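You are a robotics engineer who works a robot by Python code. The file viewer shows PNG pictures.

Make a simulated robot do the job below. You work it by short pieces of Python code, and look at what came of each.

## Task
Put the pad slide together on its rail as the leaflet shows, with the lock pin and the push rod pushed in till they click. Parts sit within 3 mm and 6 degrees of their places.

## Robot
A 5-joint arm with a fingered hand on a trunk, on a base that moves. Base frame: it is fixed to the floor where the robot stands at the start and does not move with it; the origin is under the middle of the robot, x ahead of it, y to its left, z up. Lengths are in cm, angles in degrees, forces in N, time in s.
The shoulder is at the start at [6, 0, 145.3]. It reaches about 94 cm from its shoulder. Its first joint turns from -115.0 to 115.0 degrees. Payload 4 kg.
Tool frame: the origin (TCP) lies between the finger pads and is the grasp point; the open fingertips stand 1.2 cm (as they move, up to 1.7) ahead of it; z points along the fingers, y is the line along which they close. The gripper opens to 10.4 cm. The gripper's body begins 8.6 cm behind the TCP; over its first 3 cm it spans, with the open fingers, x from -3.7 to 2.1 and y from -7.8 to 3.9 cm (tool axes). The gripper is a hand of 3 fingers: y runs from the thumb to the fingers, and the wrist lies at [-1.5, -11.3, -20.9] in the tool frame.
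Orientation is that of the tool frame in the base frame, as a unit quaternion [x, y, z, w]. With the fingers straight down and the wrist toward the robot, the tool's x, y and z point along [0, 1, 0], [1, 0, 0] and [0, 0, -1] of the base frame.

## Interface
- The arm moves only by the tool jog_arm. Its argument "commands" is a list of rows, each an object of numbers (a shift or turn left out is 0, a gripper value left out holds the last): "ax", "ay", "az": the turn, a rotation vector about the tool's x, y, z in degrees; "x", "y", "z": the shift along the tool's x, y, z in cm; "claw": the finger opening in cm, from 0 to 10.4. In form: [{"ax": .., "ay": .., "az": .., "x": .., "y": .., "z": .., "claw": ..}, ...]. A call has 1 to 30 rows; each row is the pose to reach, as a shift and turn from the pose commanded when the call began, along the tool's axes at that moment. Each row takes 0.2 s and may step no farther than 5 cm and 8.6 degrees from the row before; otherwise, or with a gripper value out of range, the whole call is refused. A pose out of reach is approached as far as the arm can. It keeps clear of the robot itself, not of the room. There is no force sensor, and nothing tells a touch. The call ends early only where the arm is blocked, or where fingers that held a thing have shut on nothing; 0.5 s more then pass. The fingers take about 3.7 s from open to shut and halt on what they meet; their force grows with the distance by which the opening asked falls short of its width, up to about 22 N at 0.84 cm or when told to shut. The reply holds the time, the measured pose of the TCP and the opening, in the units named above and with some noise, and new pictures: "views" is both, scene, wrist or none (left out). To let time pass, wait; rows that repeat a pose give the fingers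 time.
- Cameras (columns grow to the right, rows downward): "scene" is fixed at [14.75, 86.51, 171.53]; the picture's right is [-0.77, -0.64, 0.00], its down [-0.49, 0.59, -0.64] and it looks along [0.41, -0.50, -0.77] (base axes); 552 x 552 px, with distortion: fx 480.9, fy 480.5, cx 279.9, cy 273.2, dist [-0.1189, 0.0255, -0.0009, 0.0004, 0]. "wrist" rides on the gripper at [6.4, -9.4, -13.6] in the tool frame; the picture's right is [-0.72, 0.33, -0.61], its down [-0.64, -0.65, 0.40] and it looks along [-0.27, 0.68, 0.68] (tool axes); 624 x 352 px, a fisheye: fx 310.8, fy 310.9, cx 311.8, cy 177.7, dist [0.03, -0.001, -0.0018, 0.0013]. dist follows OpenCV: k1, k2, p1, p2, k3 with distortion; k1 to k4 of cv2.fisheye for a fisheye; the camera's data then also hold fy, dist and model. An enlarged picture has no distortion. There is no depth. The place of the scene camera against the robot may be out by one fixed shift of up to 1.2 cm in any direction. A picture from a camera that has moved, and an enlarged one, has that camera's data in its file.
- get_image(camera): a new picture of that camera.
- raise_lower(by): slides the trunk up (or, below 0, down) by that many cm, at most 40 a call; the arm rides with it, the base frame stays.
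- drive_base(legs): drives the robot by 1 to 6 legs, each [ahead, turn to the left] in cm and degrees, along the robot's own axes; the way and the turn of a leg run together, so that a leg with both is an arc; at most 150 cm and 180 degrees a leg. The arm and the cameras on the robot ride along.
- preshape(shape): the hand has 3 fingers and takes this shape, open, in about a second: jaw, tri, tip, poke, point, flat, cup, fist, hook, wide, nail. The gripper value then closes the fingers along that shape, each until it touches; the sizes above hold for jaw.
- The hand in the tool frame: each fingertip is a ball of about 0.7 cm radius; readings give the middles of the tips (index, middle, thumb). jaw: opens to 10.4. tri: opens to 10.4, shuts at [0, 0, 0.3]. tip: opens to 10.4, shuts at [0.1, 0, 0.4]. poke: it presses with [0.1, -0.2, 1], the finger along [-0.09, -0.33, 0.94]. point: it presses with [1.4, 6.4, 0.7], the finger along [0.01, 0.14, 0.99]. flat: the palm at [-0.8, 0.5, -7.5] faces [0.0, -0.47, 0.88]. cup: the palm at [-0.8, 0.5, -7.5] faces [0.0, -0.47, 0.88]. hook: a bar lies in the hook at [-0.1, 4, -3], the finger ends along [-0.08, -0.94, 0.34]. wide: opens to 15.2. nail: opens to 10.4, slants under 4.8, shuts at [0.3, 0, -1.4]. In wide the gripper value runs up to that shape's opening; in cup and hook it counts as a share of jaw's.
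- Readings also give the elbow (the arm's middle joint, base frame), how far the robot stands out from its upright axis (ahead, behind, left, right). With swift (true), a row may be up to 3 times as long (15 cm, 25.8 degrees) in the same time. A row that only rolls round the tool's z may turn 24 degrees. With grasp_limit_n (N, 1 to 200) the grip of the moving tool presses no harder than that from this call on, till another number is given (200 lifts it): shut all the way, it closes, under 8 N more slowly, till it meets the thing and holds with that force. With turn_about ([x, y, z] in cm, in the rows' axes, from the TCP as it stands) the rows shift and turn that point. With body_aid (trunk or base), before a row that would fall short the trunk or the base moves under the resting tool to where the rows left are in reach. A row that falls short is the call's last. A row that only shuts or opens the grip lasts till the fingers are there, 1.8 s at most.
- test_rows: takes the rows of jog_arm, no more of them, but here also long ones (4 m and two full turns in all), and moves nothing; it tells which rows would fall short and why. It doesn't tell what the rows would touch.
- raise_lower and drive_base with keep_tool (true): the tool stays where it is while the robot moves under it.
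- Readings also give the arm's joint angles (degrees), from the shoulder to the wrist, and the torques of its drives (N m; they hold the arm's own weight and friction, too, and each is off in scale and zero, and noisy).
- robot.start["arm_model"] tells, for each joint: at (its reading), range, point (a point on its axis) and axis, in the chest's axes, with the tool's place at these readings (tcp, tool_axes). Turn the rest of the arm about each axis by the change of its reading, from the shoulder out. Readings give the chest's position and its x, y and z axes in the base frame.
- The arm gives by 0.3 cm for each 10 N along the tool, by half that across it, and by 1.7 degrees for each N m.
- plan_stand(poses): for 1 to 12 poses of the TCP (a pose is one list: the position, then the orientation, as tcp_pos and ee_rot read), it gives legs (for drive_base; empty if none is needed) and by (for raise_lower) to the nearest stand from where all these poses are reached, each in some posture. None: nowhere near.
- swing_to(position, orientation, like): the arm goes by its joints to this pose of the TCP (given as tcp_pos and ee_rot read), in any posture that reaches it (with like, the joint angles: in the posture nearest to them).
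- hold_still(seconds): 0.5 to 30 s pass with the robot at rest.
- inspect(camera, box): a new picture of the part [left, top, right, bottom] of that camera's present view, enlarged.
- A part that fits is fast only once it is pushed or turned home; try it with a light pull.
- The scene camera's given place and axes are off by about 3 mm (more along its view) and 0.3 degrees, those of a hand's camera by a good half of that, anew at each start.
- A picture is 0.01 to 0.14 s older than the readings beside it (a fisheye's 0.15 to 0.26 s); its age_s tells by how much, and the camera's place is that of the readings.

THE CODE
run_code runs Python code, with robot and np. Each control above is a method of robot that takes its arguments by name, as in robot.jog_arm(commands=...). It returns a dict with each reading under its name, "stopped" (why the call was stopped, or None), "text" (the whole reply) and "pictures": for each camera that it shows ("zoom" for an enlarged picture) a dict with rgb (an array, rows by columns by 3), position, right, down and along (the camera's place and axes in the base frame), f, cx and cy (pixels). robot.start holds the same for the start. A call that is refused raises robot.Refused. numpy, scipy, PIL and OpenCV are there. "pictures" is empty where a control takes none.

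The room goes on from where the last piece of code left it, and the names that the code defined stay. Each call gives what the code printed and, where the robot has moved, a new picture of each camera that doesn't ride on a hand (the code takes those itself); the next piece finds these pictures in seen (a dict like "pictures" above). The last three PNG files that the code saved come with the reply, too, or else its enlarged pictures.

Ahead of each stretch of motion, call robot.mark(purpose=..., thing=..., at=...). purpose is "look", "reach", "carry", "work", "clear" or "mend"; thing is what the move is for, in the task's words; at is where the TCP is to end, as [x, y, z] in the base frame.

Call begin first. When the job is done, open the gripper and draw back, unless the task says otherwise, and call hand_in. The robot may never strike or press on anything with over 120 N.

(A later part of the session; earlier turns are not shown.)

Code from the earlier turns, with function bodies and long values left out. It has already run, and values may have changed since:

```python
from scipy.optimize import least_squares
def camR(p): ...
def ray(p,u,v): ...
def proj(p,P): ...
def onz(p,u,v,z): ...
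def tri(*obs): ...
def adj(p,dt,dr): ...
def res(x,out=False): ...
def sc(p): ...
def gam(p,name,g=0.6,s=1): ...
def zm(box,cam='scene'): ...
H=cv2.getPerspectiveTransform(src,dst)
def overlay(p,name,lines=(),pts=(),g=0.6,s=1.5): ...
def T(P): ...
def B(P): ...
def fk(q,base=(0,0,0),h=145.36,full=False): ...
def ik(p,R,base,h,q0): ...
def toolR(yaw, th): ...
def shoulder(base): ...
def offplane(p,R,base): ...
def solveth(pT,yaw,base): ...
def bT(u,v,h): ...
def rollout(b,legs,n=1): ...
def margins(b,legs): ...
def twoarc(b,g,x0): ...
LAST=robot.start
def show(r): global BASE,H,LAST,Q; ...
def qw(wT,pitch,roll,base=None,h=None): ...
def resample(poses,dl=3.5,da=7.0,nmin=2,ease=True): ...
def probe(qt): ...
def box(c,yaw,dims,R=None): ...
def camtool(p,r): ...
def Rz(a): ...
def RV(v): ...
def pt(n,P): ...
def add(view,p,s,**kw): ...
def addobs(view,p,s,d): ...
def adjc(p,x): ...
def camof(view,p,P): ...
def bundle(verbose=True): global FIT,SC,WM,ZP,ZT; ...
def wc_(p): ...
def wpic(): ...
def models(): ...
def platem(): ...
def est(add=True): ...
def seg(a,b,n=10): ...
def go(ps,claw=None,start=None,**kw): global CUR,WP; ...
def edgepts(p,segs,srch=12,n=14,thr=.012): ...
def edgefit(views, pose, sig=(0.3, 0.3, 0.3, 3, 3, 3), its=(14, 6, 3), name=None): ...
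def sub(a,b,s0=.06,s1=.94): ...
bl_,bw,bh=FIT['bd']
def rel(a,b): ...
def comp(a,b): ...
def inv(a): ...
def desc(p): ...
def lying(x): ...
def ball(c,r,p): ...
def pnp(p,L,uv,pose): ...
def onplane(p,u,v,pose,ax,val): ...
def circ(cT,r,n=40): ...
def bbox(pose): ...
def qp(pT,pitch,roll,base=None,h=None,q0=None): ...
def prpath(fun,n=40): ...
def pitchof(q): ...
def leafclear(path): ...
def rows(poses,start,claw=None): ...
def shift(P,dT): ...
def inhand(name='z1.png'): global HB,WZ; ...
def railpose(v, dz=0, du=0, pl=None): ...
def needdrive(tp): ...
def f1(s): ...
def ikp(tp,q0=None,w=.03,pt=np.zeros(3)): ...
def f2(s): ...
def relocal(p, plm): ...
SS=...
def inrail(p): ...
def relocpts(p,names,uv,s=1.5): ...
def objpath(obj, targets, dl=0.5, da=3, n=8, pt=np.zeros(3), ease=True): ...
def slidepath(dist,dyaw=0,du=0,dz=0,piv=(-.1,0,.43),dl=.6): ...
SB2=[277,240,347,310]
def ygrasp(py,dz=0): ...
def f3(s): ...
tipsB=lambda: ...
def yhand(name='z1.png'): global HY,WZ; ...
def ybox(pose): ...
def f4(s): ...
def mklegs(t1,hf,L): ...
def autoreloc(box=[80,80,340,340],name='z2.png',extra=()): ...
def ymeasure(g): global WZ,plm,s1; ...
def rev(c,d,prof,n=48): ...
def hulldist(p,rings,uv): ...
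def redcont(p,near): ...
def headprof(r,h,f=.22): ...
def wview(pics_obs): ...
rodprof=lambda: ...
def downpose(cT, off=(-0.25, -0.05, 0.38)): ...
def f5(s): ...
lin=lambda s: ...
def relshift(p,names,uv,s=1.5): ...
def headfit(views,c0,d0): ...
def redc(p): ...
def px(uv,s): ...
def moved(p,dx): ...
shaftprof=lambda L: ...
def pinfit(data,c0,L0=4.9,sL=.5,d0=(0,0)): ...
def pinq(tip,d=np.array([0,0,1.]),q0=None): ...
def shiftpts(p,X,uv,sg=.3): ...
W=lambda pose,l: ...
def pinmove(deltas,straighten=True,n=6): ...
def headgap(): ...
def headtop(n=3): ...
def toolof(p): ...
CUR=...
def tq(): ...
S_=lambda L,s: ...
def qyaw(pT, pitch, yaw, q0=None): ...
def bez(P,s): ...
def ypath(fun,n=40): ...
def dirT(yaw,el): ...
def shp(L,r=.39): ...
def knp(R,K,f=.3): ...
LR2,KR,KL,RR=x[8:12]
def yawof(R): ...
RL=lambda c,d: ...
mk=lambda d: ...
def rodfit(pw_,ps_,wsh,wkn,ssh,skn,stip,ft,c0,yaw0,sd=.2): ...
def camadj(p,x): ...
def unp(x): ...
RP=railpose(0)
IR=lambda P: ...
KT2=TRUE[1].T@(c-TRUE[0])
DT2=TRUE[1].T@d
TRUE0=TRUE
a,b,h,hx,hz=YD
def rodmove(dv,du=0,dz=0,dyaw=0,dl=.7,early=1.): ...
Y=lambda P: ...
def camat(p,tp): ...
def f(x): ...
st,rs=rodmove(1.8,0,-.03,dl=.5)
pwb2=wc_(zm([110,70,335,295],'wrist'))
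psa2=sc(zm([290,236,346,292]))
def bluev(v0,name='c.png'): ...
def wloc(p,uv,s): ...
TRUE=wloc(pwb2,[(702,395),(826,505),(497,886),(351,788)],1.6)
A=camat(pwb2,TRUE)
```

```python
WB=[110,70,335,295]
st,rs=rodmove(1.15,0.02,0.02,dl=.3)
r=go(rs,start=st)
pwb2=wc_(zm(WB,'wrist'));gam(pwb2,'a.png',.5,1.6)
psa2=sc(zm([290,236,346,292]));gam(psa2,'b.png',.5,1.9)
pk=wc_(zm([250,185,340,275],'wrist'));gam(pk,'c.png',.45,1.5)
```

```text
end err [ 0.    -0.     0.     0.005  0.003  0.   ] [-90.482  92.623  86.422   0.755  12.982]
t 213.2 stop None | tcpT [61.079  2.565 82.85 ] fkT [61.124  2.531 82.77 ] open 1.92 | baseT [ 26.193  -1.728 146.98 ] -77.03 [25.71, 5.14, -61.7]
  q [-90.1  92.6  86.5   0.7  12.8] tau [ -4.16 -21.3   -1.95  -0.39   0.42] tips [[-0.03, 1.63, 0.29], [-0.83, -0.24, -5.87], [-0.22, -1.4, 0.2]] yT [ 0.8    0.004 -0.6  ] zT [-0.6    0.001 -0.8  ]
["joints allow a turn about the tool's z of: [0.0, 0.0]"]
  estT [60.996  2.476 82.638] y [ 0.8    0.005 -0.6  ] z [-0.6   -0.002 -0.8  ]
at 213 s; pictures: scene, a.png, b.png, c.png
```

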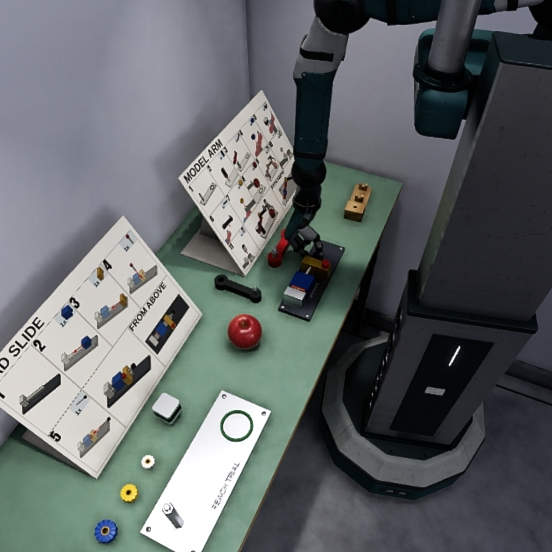

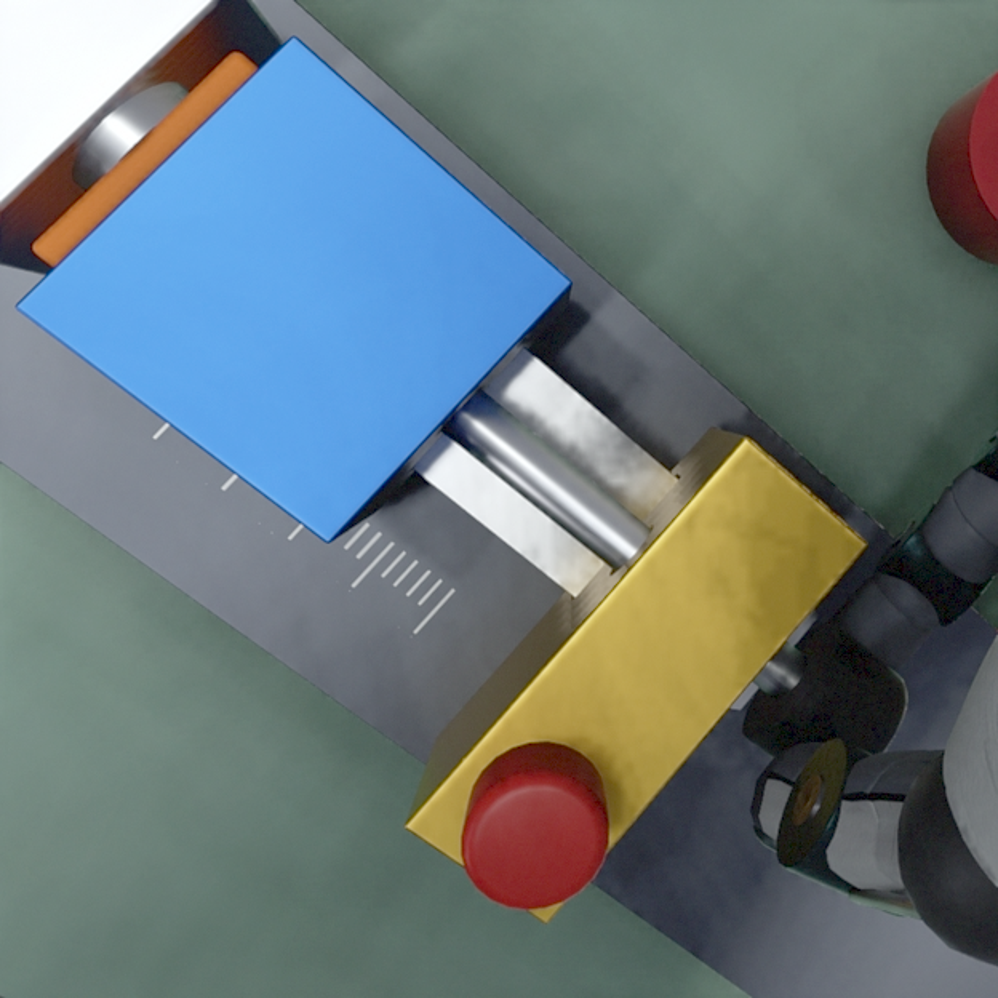

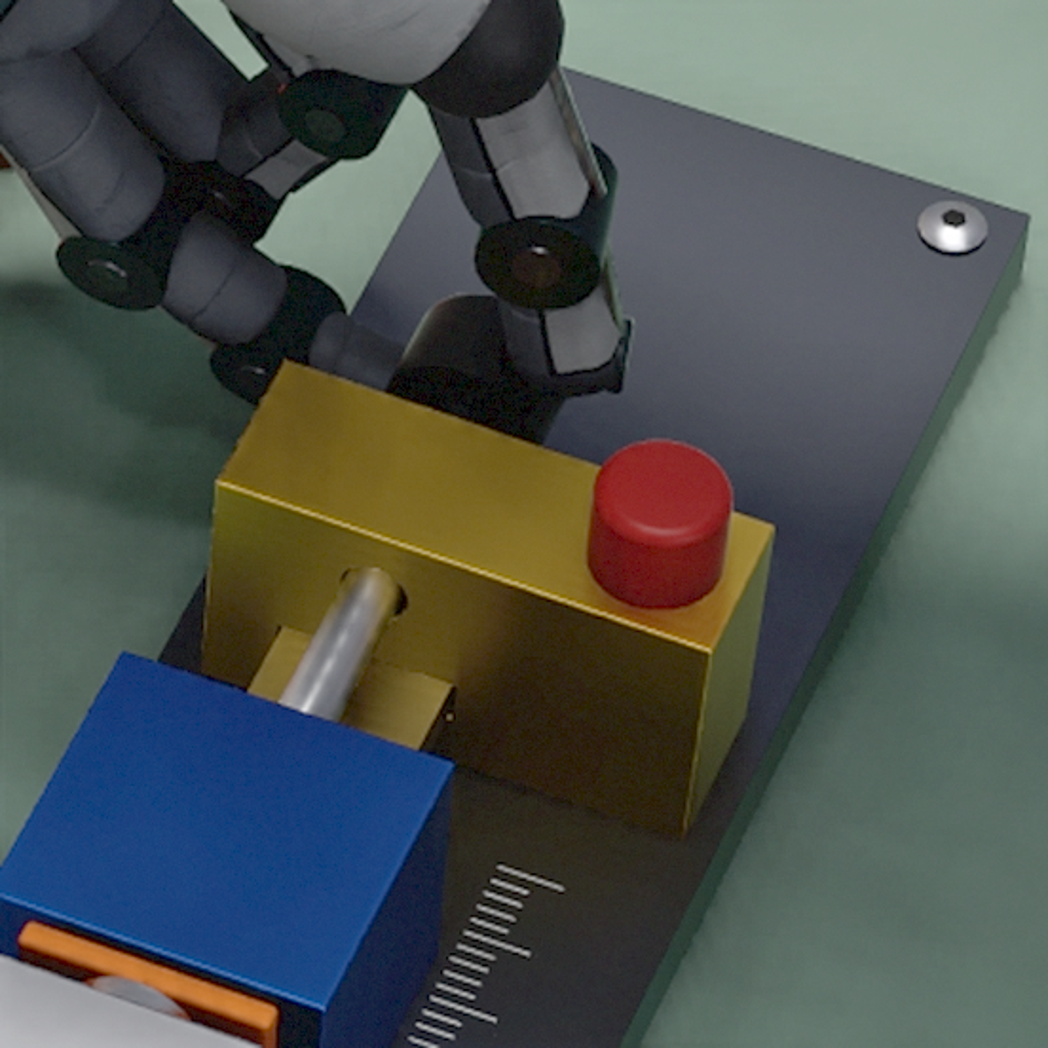

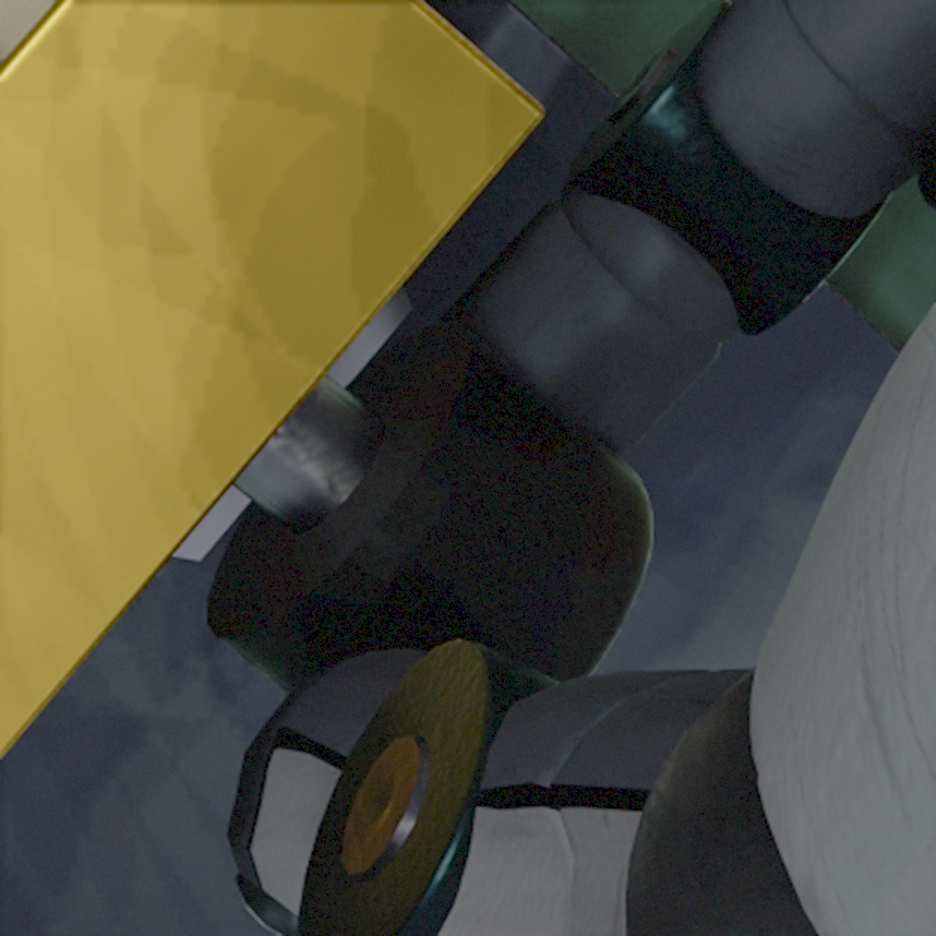

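```python
KB=[305,243,329,267];k0=sc(zm(KB));gam(k0,'a.png',.45,1.5)
st,rs=rodmove(.5,0,-.1,dl=.2)
r=go(rs,start=st)
k1=sc(zm(KB));gam(k1,'b.png',.45,1.5)
pk=wc_(zm([250,185,340,275],'wrist'));gam(pk,'c.png',.45,1.5)
```

```text
end err [ 0.    -0.     0.     0.002  0.001  0.   ] [-90.829  92.799  86.077   0.923  13.529]
t 214.3 stop None | tcpT [61.057  3.131 82.71 ] fkT [60.997  2.978 82.665] open 1.94 | baseT [ 26.176  -1.754 146.98 ] -77.0 [25.71, 5.15, -61.7]
  q [-90.8  92.8  86.2   0.9  13.5] tau [ -4.69 -19.2   -2.6   -0.53   0.57] tips [[-0.03, 1.63, 0.29], [-0.76, -0.15, -5.83], [-0.28, -1.36, 0.15]] yT [ 0.8    0.005 -0.6  ] zT [-0.6   -0.001 -0.8  ]
["joints allow a turn about the tool's z of: [0.0, 0.0]"]
  estT [61.018  3.055 82.528] y [ 0.801  0.006 -0.599] z [-0.599 -0.001 -0.801]
at 214 s; pictures: scene, a.png, b.png, c.png
```

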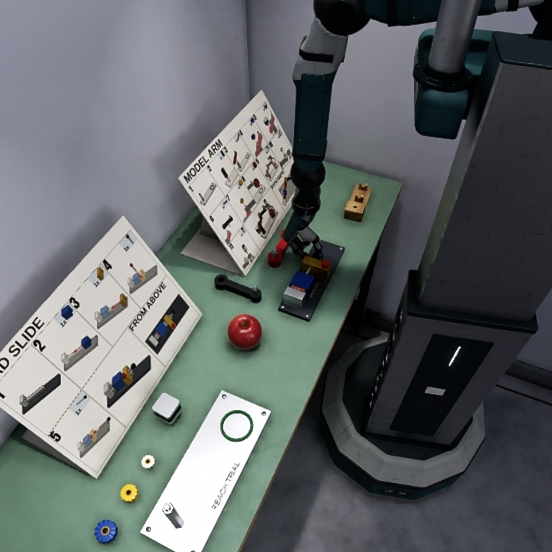

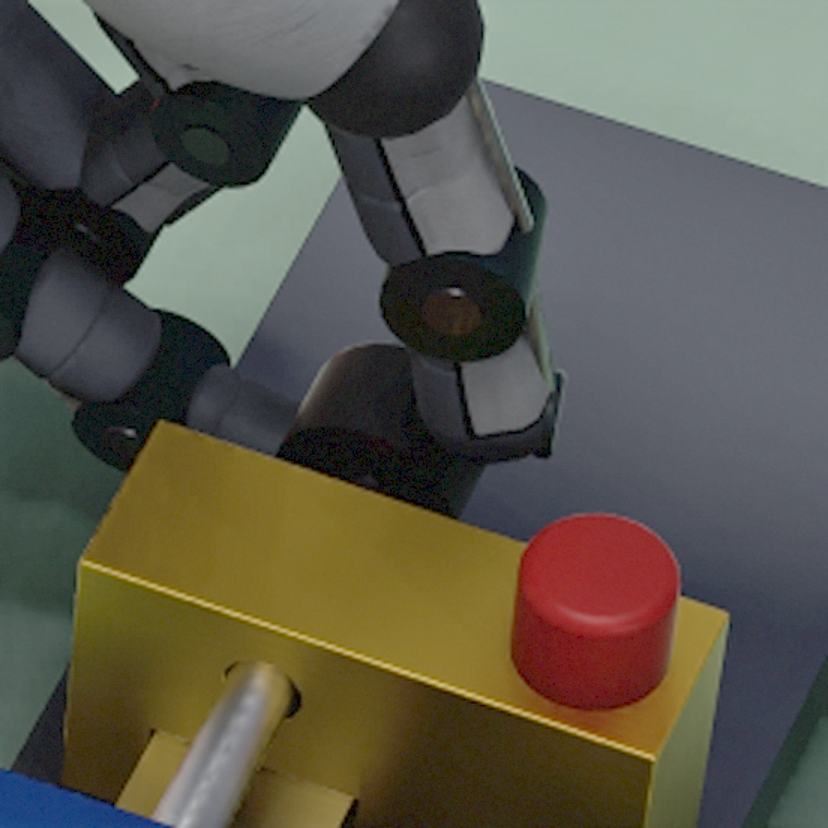

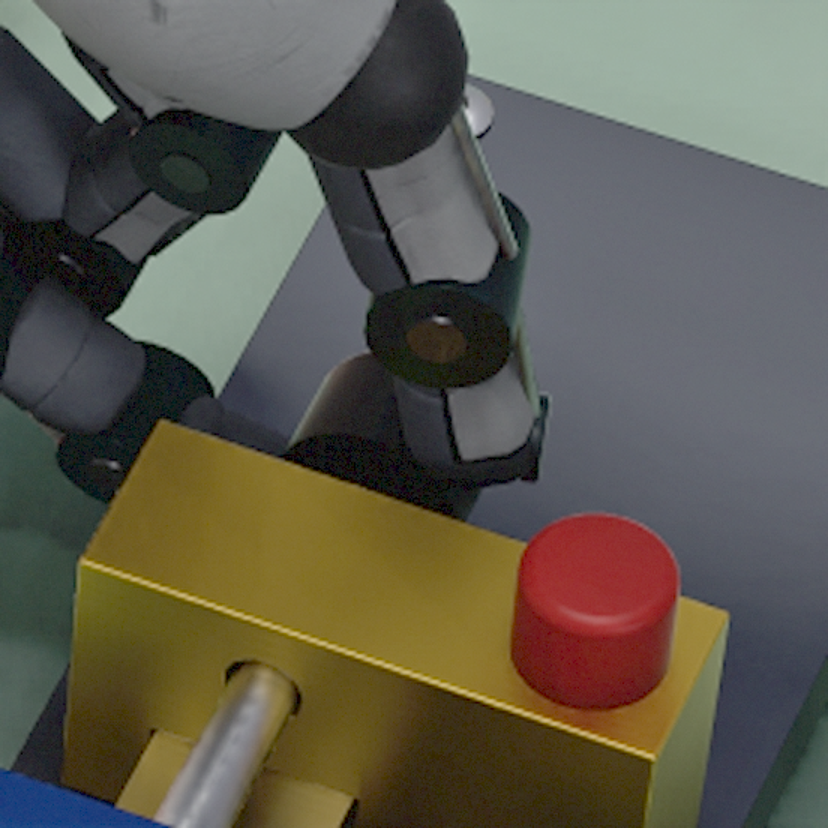

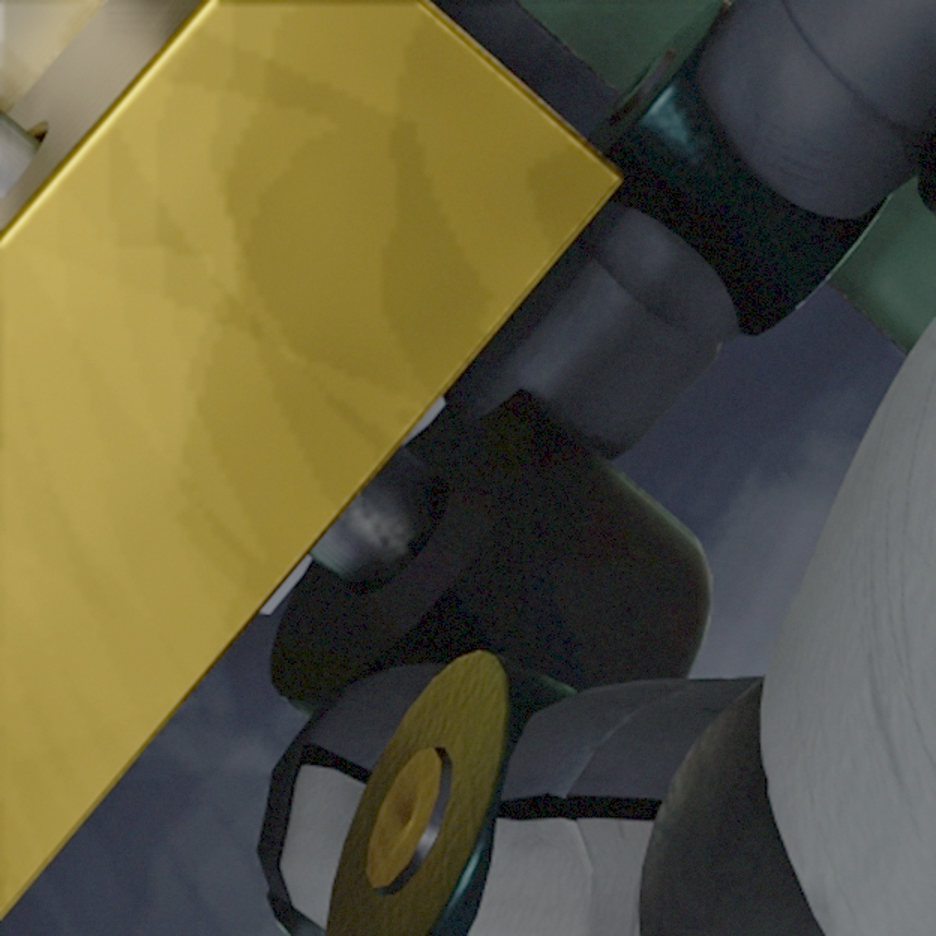

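```python
pwb2=wc_(zm([195,160,335,300],'wrist'));gam(pwb2,'a.png',.45,1.7)
pwb3=wc_(zm([115,75,265,225],'wrist'));gam(pwb3,'b.png',.55,1.7)
bv=bluev(6.5)
```

```text
edgefit [-0.012 -0.031  0.005 -0.294 -0.132 -0.187] sd [0.022 0.032 0.03  0.246 0.268 0.358] med 0.47 56
blue (array([-0.012,  6.469,  0.105]), array([-0.294, -0.132, -0.187]))
at 214 s; pictures: a.png, b.png, c.png
```

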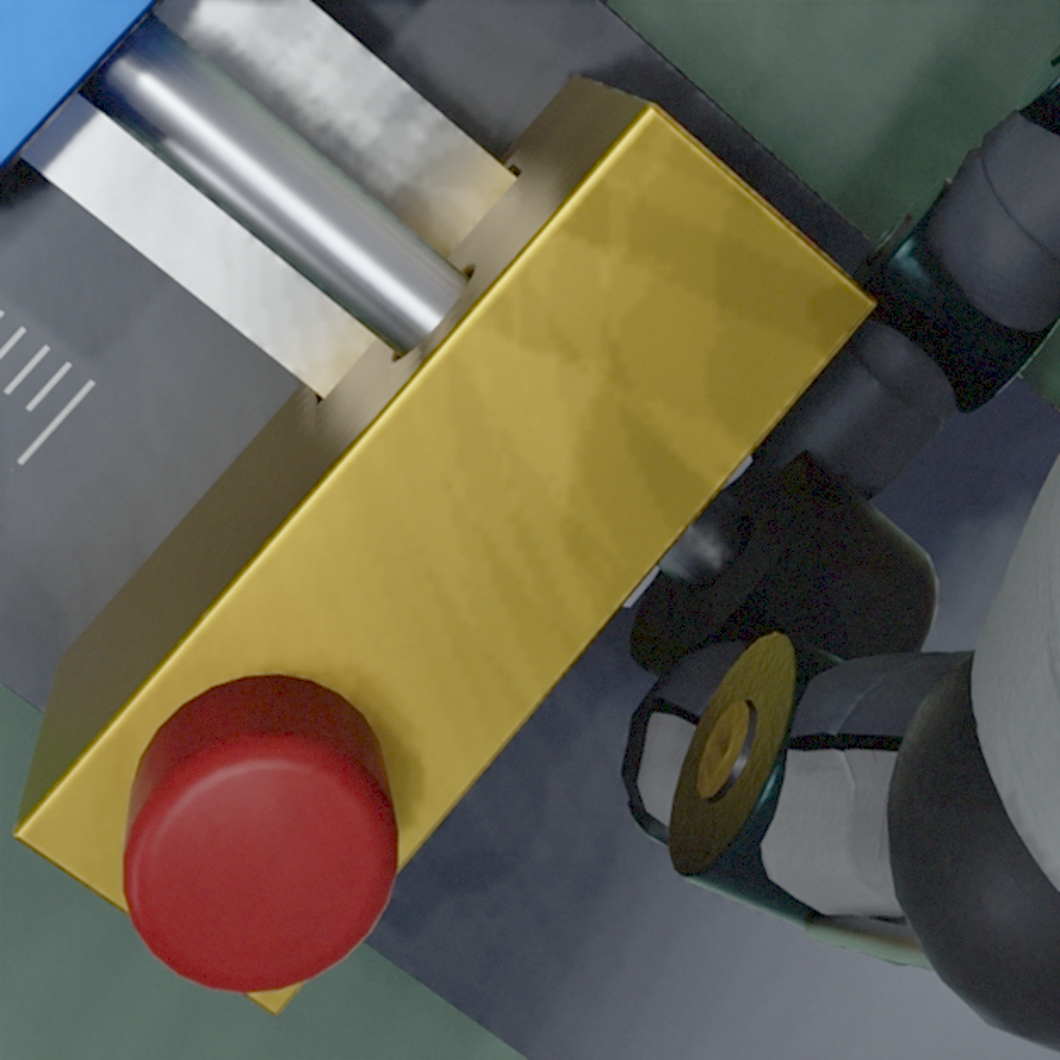

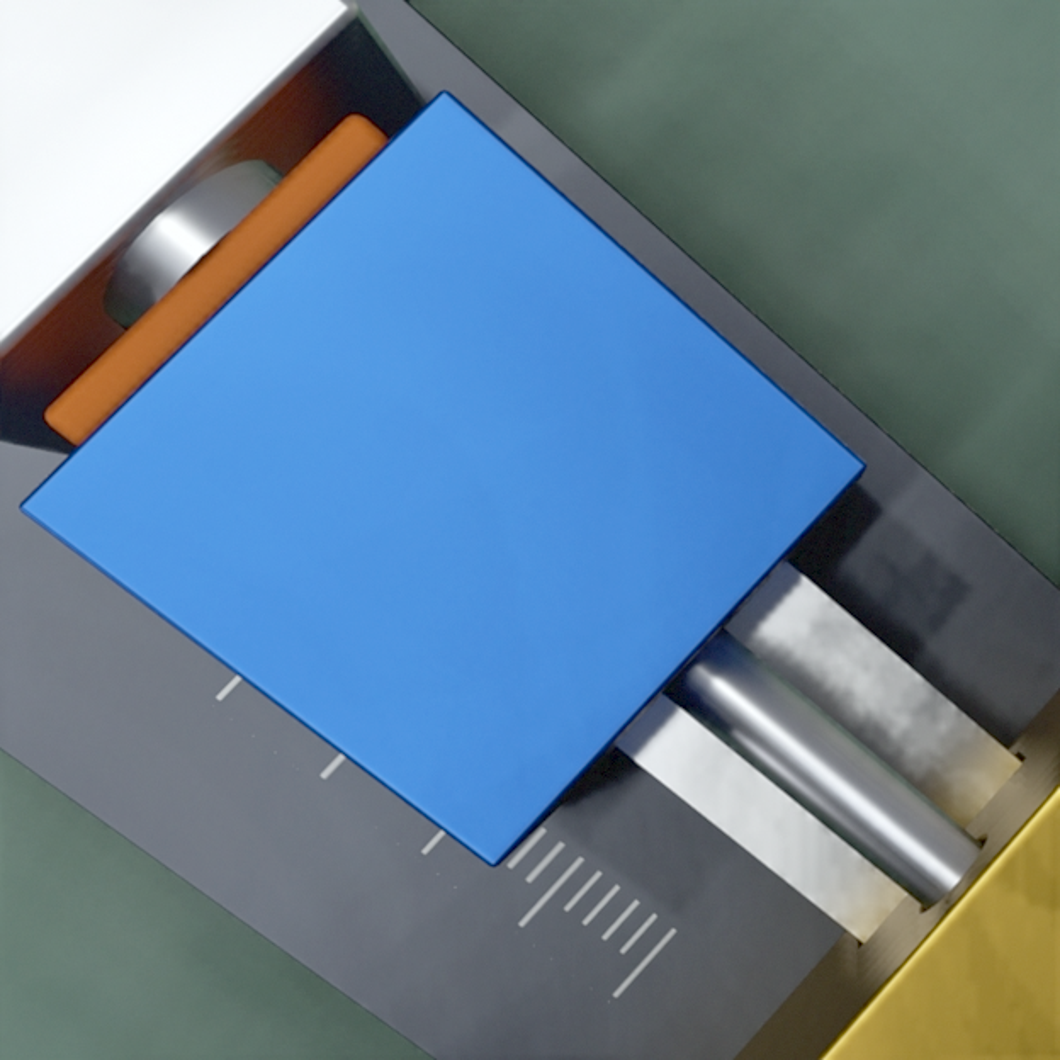

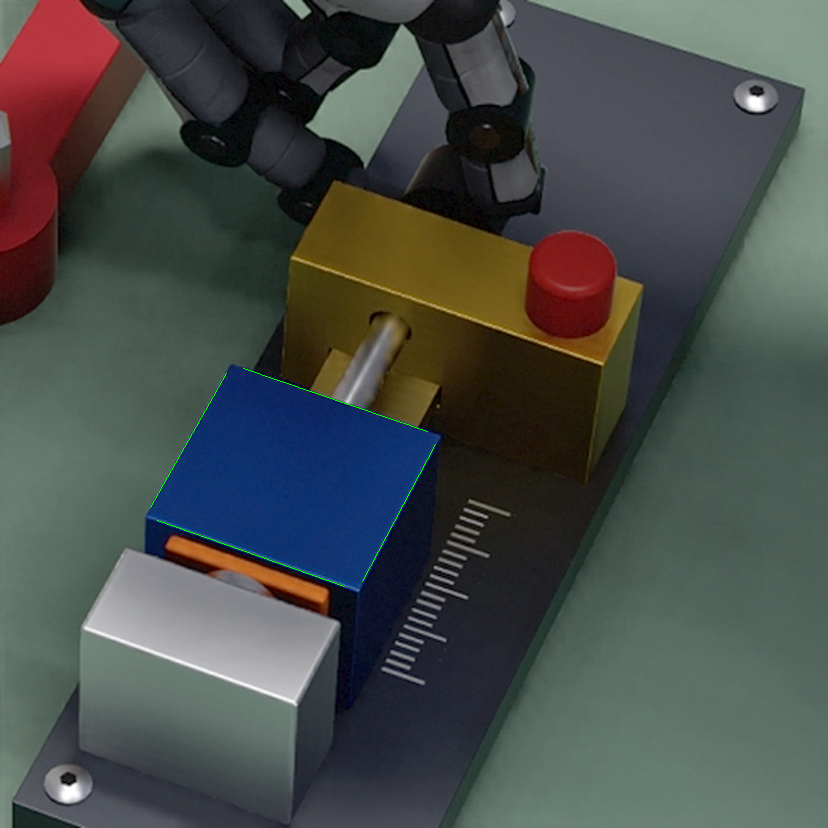

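```python
TRUE=wloc(pwb2,[(652,103),(878,303),(277,1016),(14,834)],1.7);A=camat(pwb2,TRUE);Ak=camat(pk,TRUE)
def knobfit(views,v0):
    f=lambda x:np.r_[np.concatenate([hulldist(p,rev(RP[0]+RP[1]@x,RP[1][:,1],knp(KR,KL)),uv)*w for p,uv,w in views]),(x[2]-2.9)/.02]
    r=least_squares(f,[0,v0,2.9]);print('  knob',r.x,np.abs(r.fun).max().round(1));return r.x
kx=knobfit([(Ak,S_([(275,685),(523,390),(620,470),(690,535),(712,600),(690,675),(285,605)],1.5),.5)],-2.0)
KF=RP[0]+RP[1]@kx;print('knob in tool',TRUE[1].T@(KF-TRUE[0]),'tips',[IR(TRUE[0]+TRUE[1]@np.array(t)) for t in LAST['fingertips']])
A3=camat(pwb3,TRUE)
for uv in [(867,467),(496,867),(19,507),(444,90)]:print(onplane(A3,*S_([uv],1.7)[0],RP,2,bh+.1))
overlay(Ak,'a.png',rev(KF,RP[1][:,1],knp(KR,KL))+rev(KF,RP[1][:,1],[(0,RR)]),g=.45,s=1.5)
```

```text
wloc [-0.045 -0.133 -0.067] [ 0.101 -0.142 -0.457] 1.5
  knob [-0.063 -1.932  2.902] 0.7
knob in tool [ 0.306 -0.008  0.468] tips [array([ 1.353, -2.252,  2.054]), array([ 3.643, -2.952,  8.005]), array([-0.941, -2.528,  3.973])]
[2.234 4.257 3.959]
[-2.289  4.273  3.959]
[-2.28   8.623  3.959]
[2.25  8.6   3.959]
at 214 s; pictures: a.png
```

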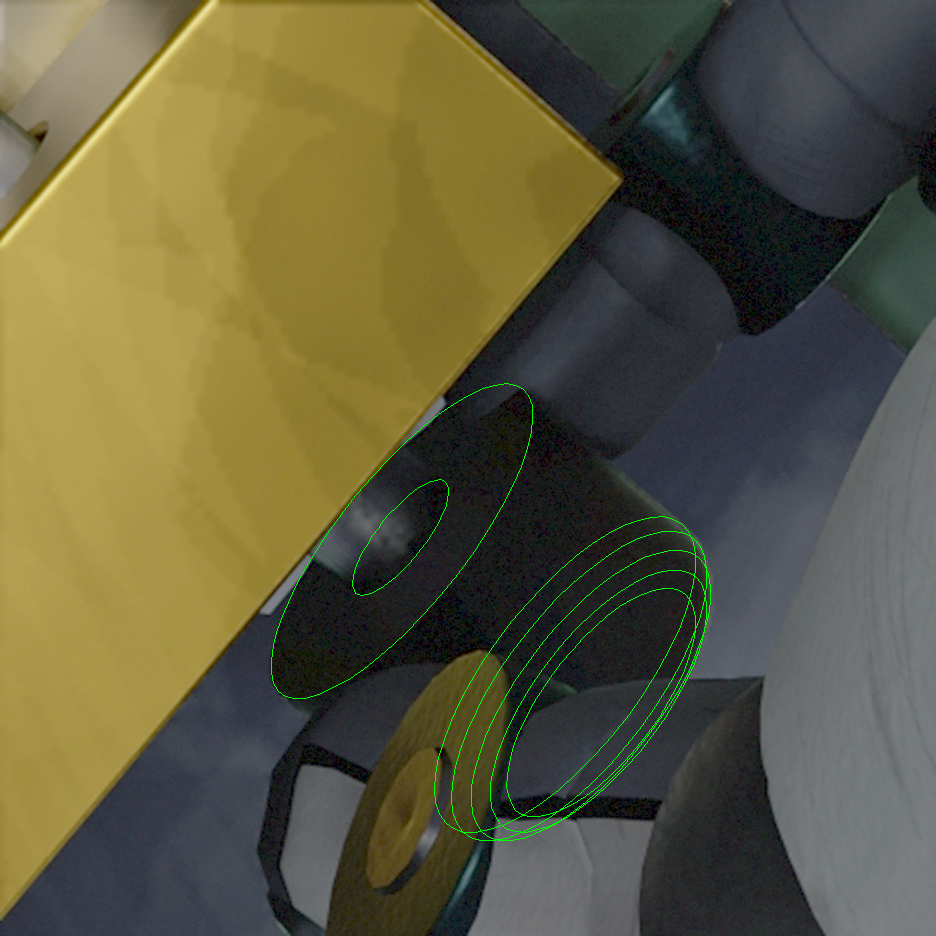

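```python
def railrows(offs):
    st=fk(Q,BASE,H);out=[]
    for o in offs:
        q,e=ikp((st[0]+RP[1]@np.array(o,float),st[1]),w=.1);out.append(fk(q,BASE,H))
    return st,out
offs=[(0,-.35,0),(0,-.35,0),(0,-1.2,0),(-.1,-2.2,.08),(-.7,-2.75,.5),(-1.4,-2.8,1.0),(-1.75,-2.65,1.22),(-1.75,-2.35,1.22),(-1.75,-2.05,1.22),(-1.75,-1.75,1.22),(-1.75,-1.5,1.22)]
st,rs=railrows(offs)
robot.mark(purpose='work',thing='push rod',at=[float(v) for v in rs[-4][0]])
r=go(rs,claw=[0]+[3.0]*10,start=st)
k2=sc(zm([305,236,337,268]));gam(k2,'a.png',.45,1.7)
pwb2=wc_(zm([170,120,345,295],'wrist'));gam(pwb2,'b.png',.45,1.7)
```

```text
t 217.6 stop None | tcpT [59.245  1.344 83.84 ] fkT [59.274  1.162 83.918] open 3.06 | baseT [ 26.154  -1.987 147.02 ] -77.06 [25.72, 5.13, -61.8]
  q [-89.   90.4  92.2  -2.7  12.4] tau [ -7.48 -20.28  -2.57  -1.29   0.36] tips [[-0.08, 2.28, 0.41], [-0.87, -0.42, -4.83], [-0.16, -2.3, 0.24]] yT [ 0.798 -0.005 -0.602] zT [-0.602  0.005 -0.798]
["joints allow a turn about the tool's z of: [0.0, 0.0]"]
  estT [59.148  1.473 83.743] y [ 0.799 -0.006 -0.601] z [-0.601  0.008 -0.799]
at 218 s; pictures: scene, a.png, b.png
```

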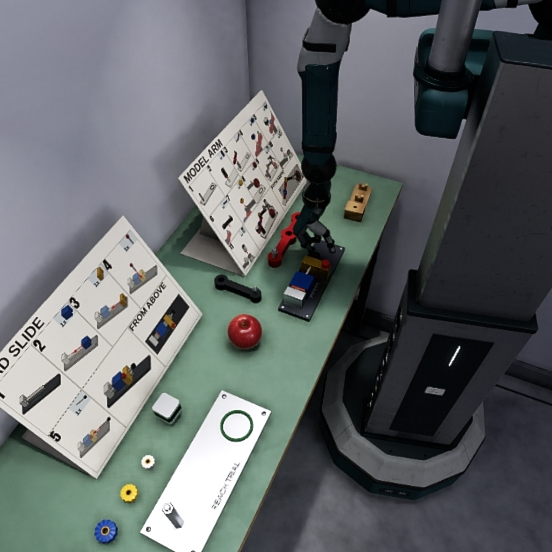

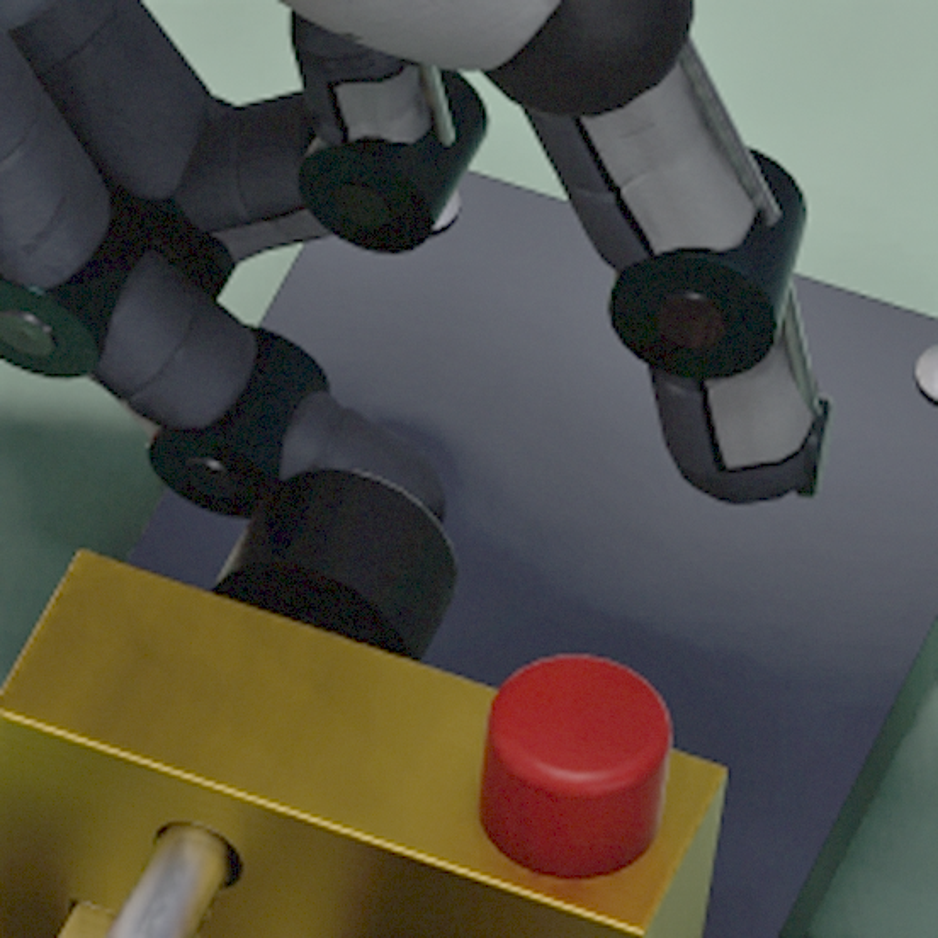

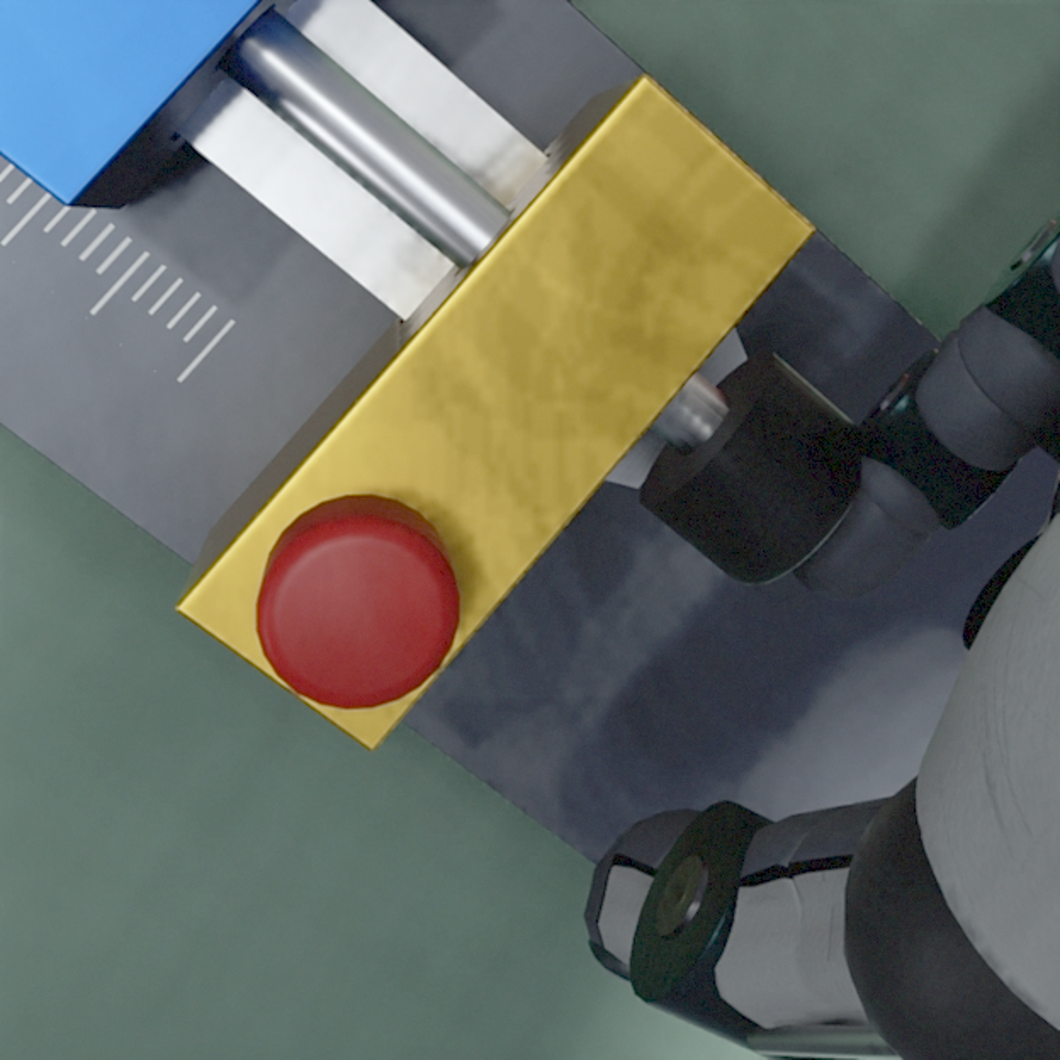

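```python
def wloc(p,uv,s,zt=None):
    uv=S_(uv,s);X=Y([[a,b,h],[a,-b,h],[-a,-b,h],[-a,b,h]]);zt=TRUE0[0][2] if zt is None else zt
    f=lambda x:np.r_[(proj(camat(p,(CUR[0]+x[:3],RV(x[3:])@TRUE0[1])),X)-uv).ravel(),x[3:]/.3,(CUR[0][2]+x[2]-zt)/.1]
    r=least_squares(f,np.zeros(6));print('  wloc',T(r.x[:3]),r.x[3:],np.abs(r.fun).max().round(1));return (CUR[0]+r.x[:3],RV(r.x[3:])@TRUE0[1])
TRUE=wloc(pwb2,[(646,73),(818,229),(373,751),(175,607)],1.7,83.7);A=camat(pwb2,TRUE)
kx=knobfit([(A,S_([(641,500),(775,353),(815,390),(680,535),(720,568),(755,584),(795,570)],1.7),1)],-2.0)
KF=RP[0]+RP[1]@kx;print('knob in tool',TRUE[1].T@(KF-TRUE[0]),'tips',[IR(TRUE[0]+TRUE[1]@np.array(t)) for t in LAST['fingertips']])
print(onplane(A,*S_([(69,206)],1.7)[0],RP,2,bh+.1))
overlay(A,'a.png',rev(KF,RP[1][:,1],knp(KR,KL))+rev(KF,RP[1][:,1],[(0,RR)]),g=.45,s=1.5)
bv=bluev(6.5)
```

```text
wloc [ 0.05  -0.2   -0.074] [ 0.043 -0.092 -0.878] 2.9
  knob [-0.007 -1.943  2.901] 0.5
knob in tool [1.949 2.175 0.324] tips [array([ 0.033, -3.972,  2.772]), array([ 1.06 , -4.75 ,  8.578]), array([-3.509, -4.064,  5.68 ])]
[-2.297  4.253  3.959]
  edgefit [ 0.004 -0.027  0.006 -0.261 -0.106  0.234] sd [0.022 0.031 0.03  0.242 0.268 0.35 ] med 0.43 56
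blue (array([0.004, 6.473, 0.106]), array([-0.261, -0.106,  0.234]))
at 218 s; pictures: a.png, c.png
```

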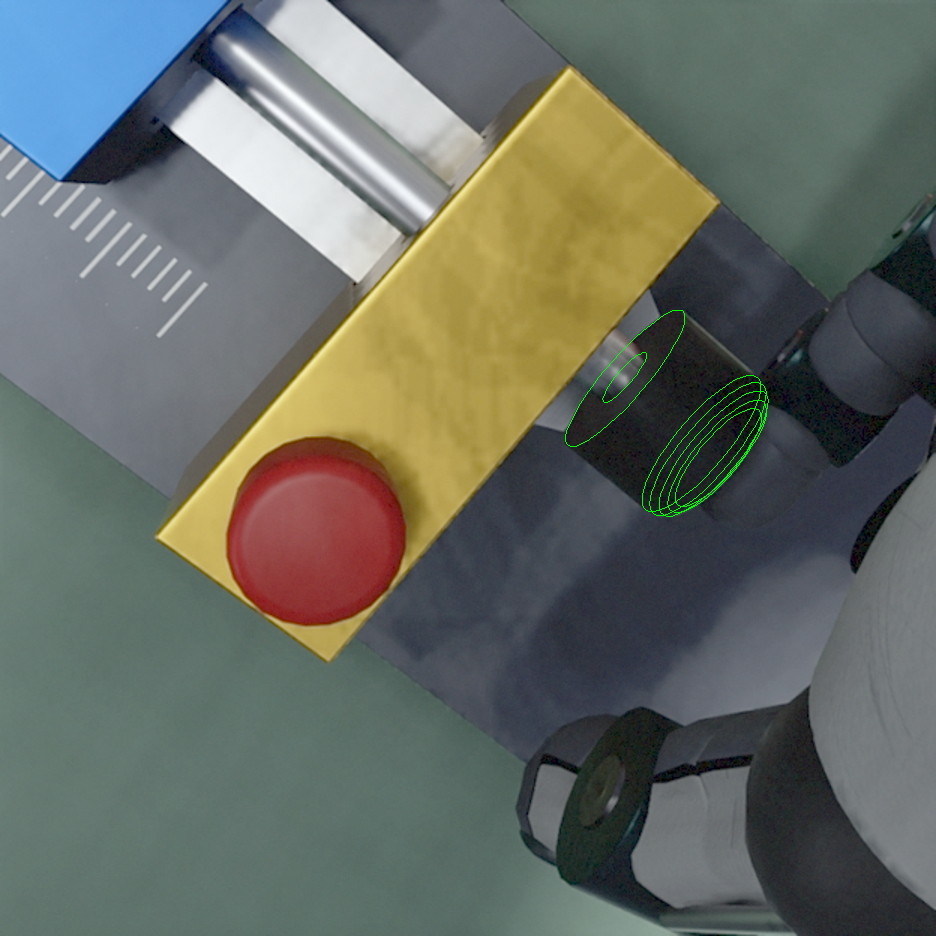

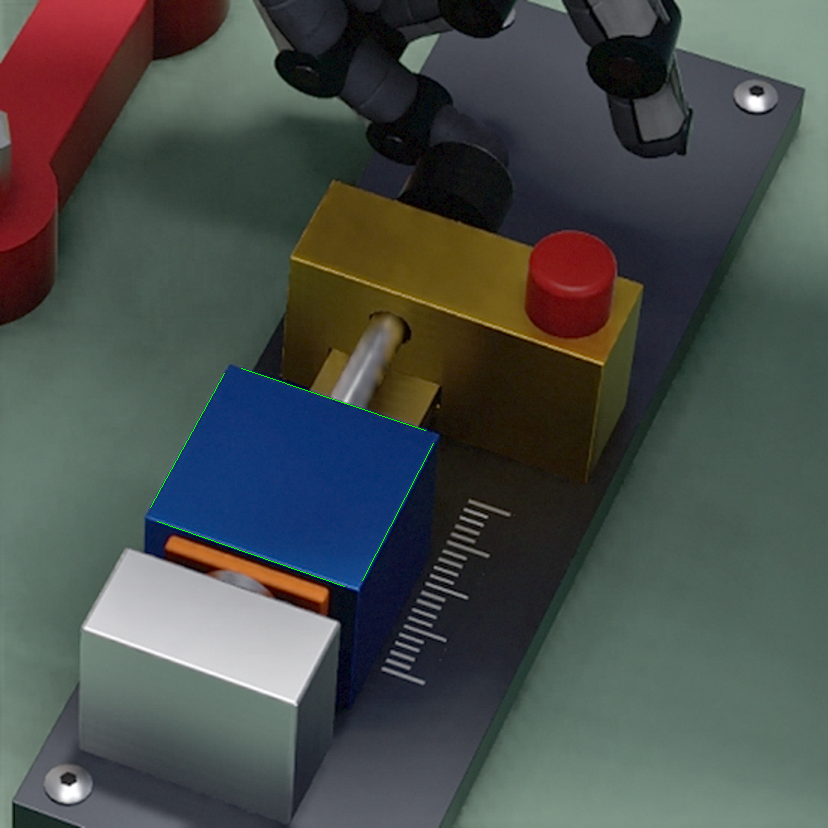

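```python
st,rs=railrows([(0,-.6,0),(.1,-1.2,-.07),(.7,-1.3,-.55),(1.4,-1.0,-1.1),(1.7,-.35,-1.37),(1.7,.25,-1.37),(1.7,.5,-1.37)])
robot.mark(purpose='reach',thing='push rod',at=[float(v) for v in rs[-1][0]])
r=go(rs,claw=3.0,start=st)
k2=sc(zm([305,236,337,268]));gam(k2,'a.png',.45,1.7)
pwb2=wc_(zm([175,135,345,305],'wrist'));gam(pwb2,'b.png',.45,1.7)
```

```text
t 219.3 stop None | tcpT [61.083  2.388 82.62 ] fkT [61.019  2.282 82.41 ] open 2.9 | baseT [ 26.191  -1.696 146.87 ] -77.0 [25.71, 5.15, -61.7]
  q [-89.7  93.   86.3   0.5  12.3] tau [  0.12 -18.86  -0.1   -0.12   0.13] tips [[-0.02, 2.16, 0.32], [-0.87, -0.42, -4.83], [-0.16, -2.3, 0.24]] yT [ 0.8    0.006 -0.599] zT [-0.599 -0.002 -0.8  ]
["joints allow a turn about the tool's z of: [0.0, 0.0]"]
  estT [60.868  2.23  82.494] y [ 0.8    0.007 -0.6  ] z [-0.6   -0.005 -0.8  ]
at 219 s; pictures: scene, a.png, b.png
```

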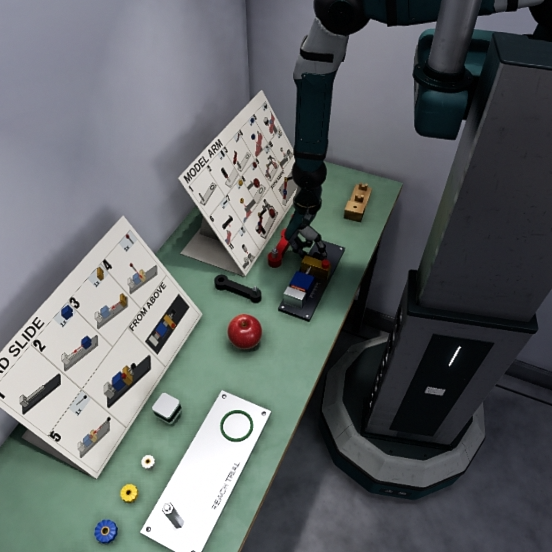

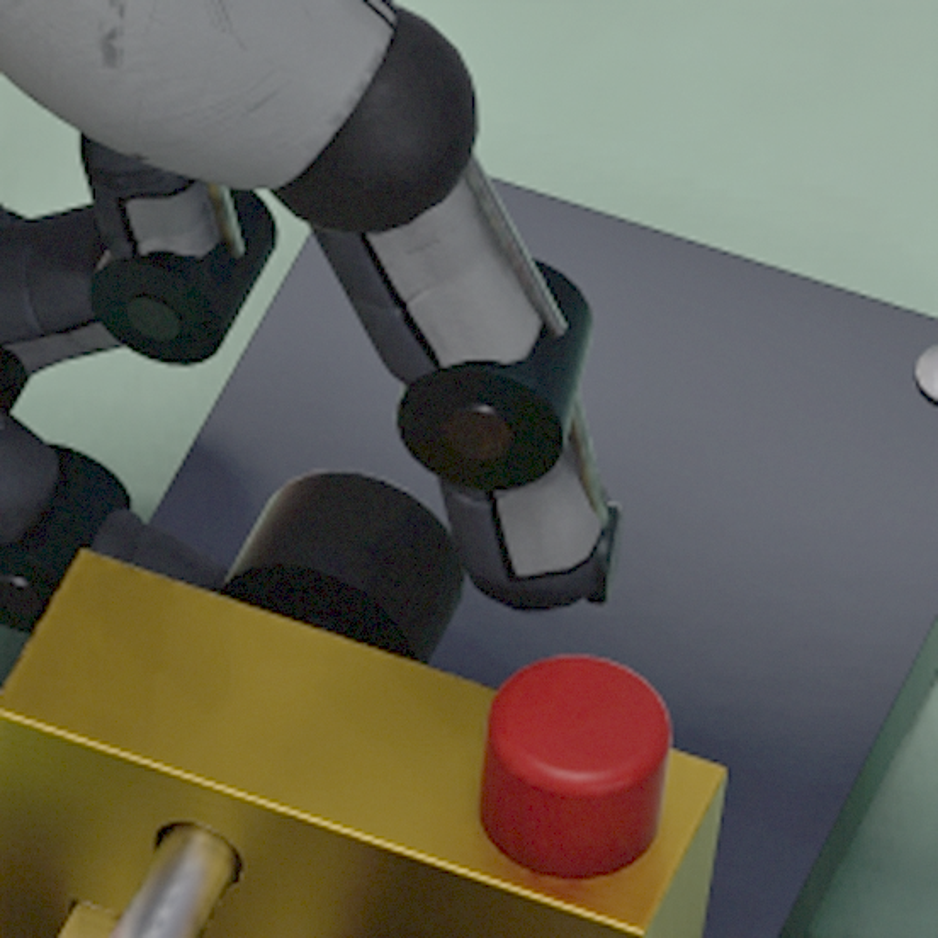

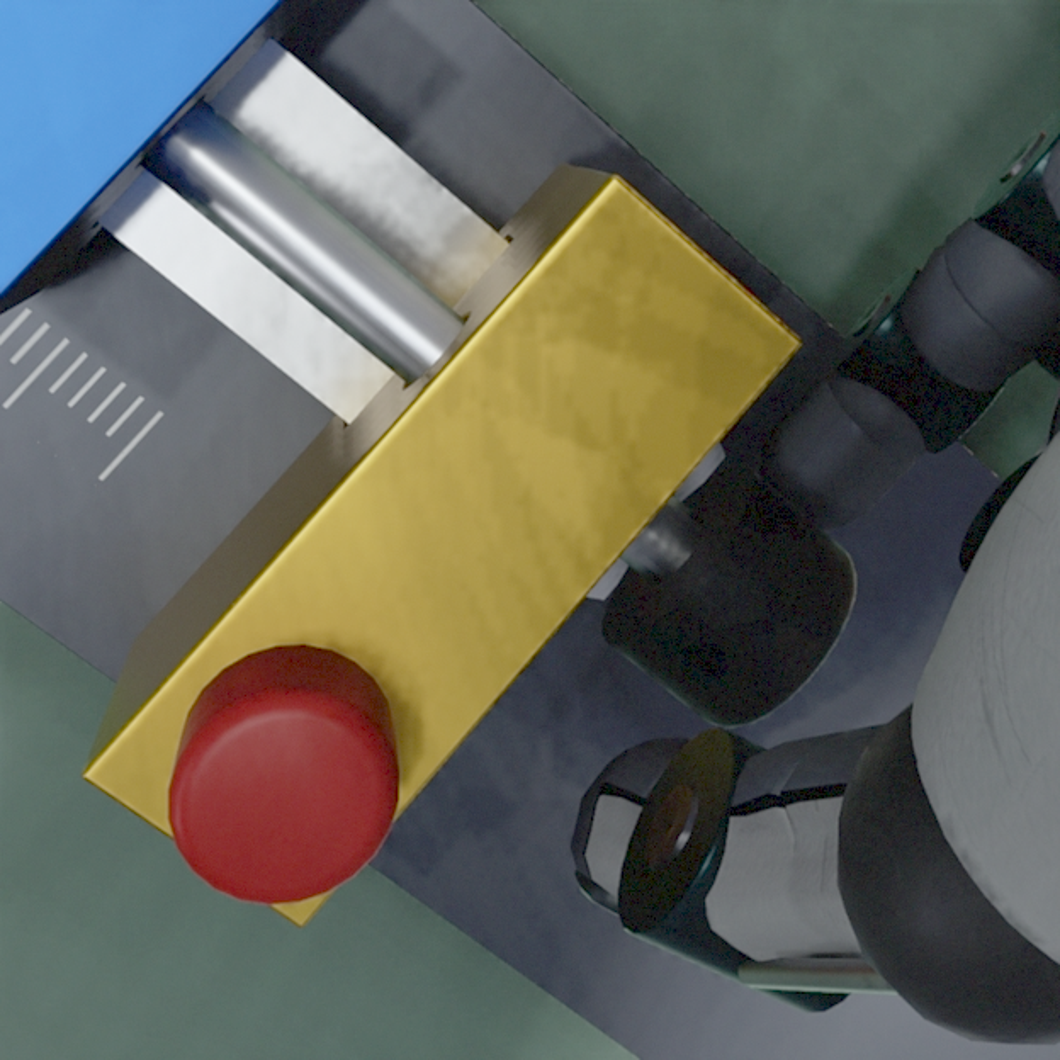

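```python
TRUE=wloc(pwb2,[(617,173),(802,343),(302,928),(82,774)],1.7,82.45);A=camat(pwb2,TRUE)
kx=knobfit([(A,S_([(604,638),(650,678),(700,715),(735,725),(790,698),(856,590),(845,550)],1.7),1)],-2.0)
KF=RP[0]+RP[1]@kx;KT2=TRUE[1].T@(KF-TRUE[0]);print('knob in tool',KT2,'tips',[IR(TRUE[0]+TRUE[1]@np.array(t)) for t in LAST['fingertips']])
overlay(k2,'a.png',rev(KF,RP[1][:,1],knp(KR,KL))+[ball(TRUE[0]+TRUE[1]@np.array(t),.7,k2) for t in LAST['fingertips']],g=.45,s=1.5)
```

```text
wloc [ 0.038 -0.093 -0.174] [ 0.036 -0.185 -0.254] 1.3
  knob [-0.059 -1.938  2.904] 1.3
knob in tool [ 1.086 -0.033  0.305] tips [array([ 1.696, -3.02 ,  1.568]), array([ 2.764, -3.843,  7.232]), array([-1.807, -3.208,  4.327])]
at 219 s; pictures: a.png
```

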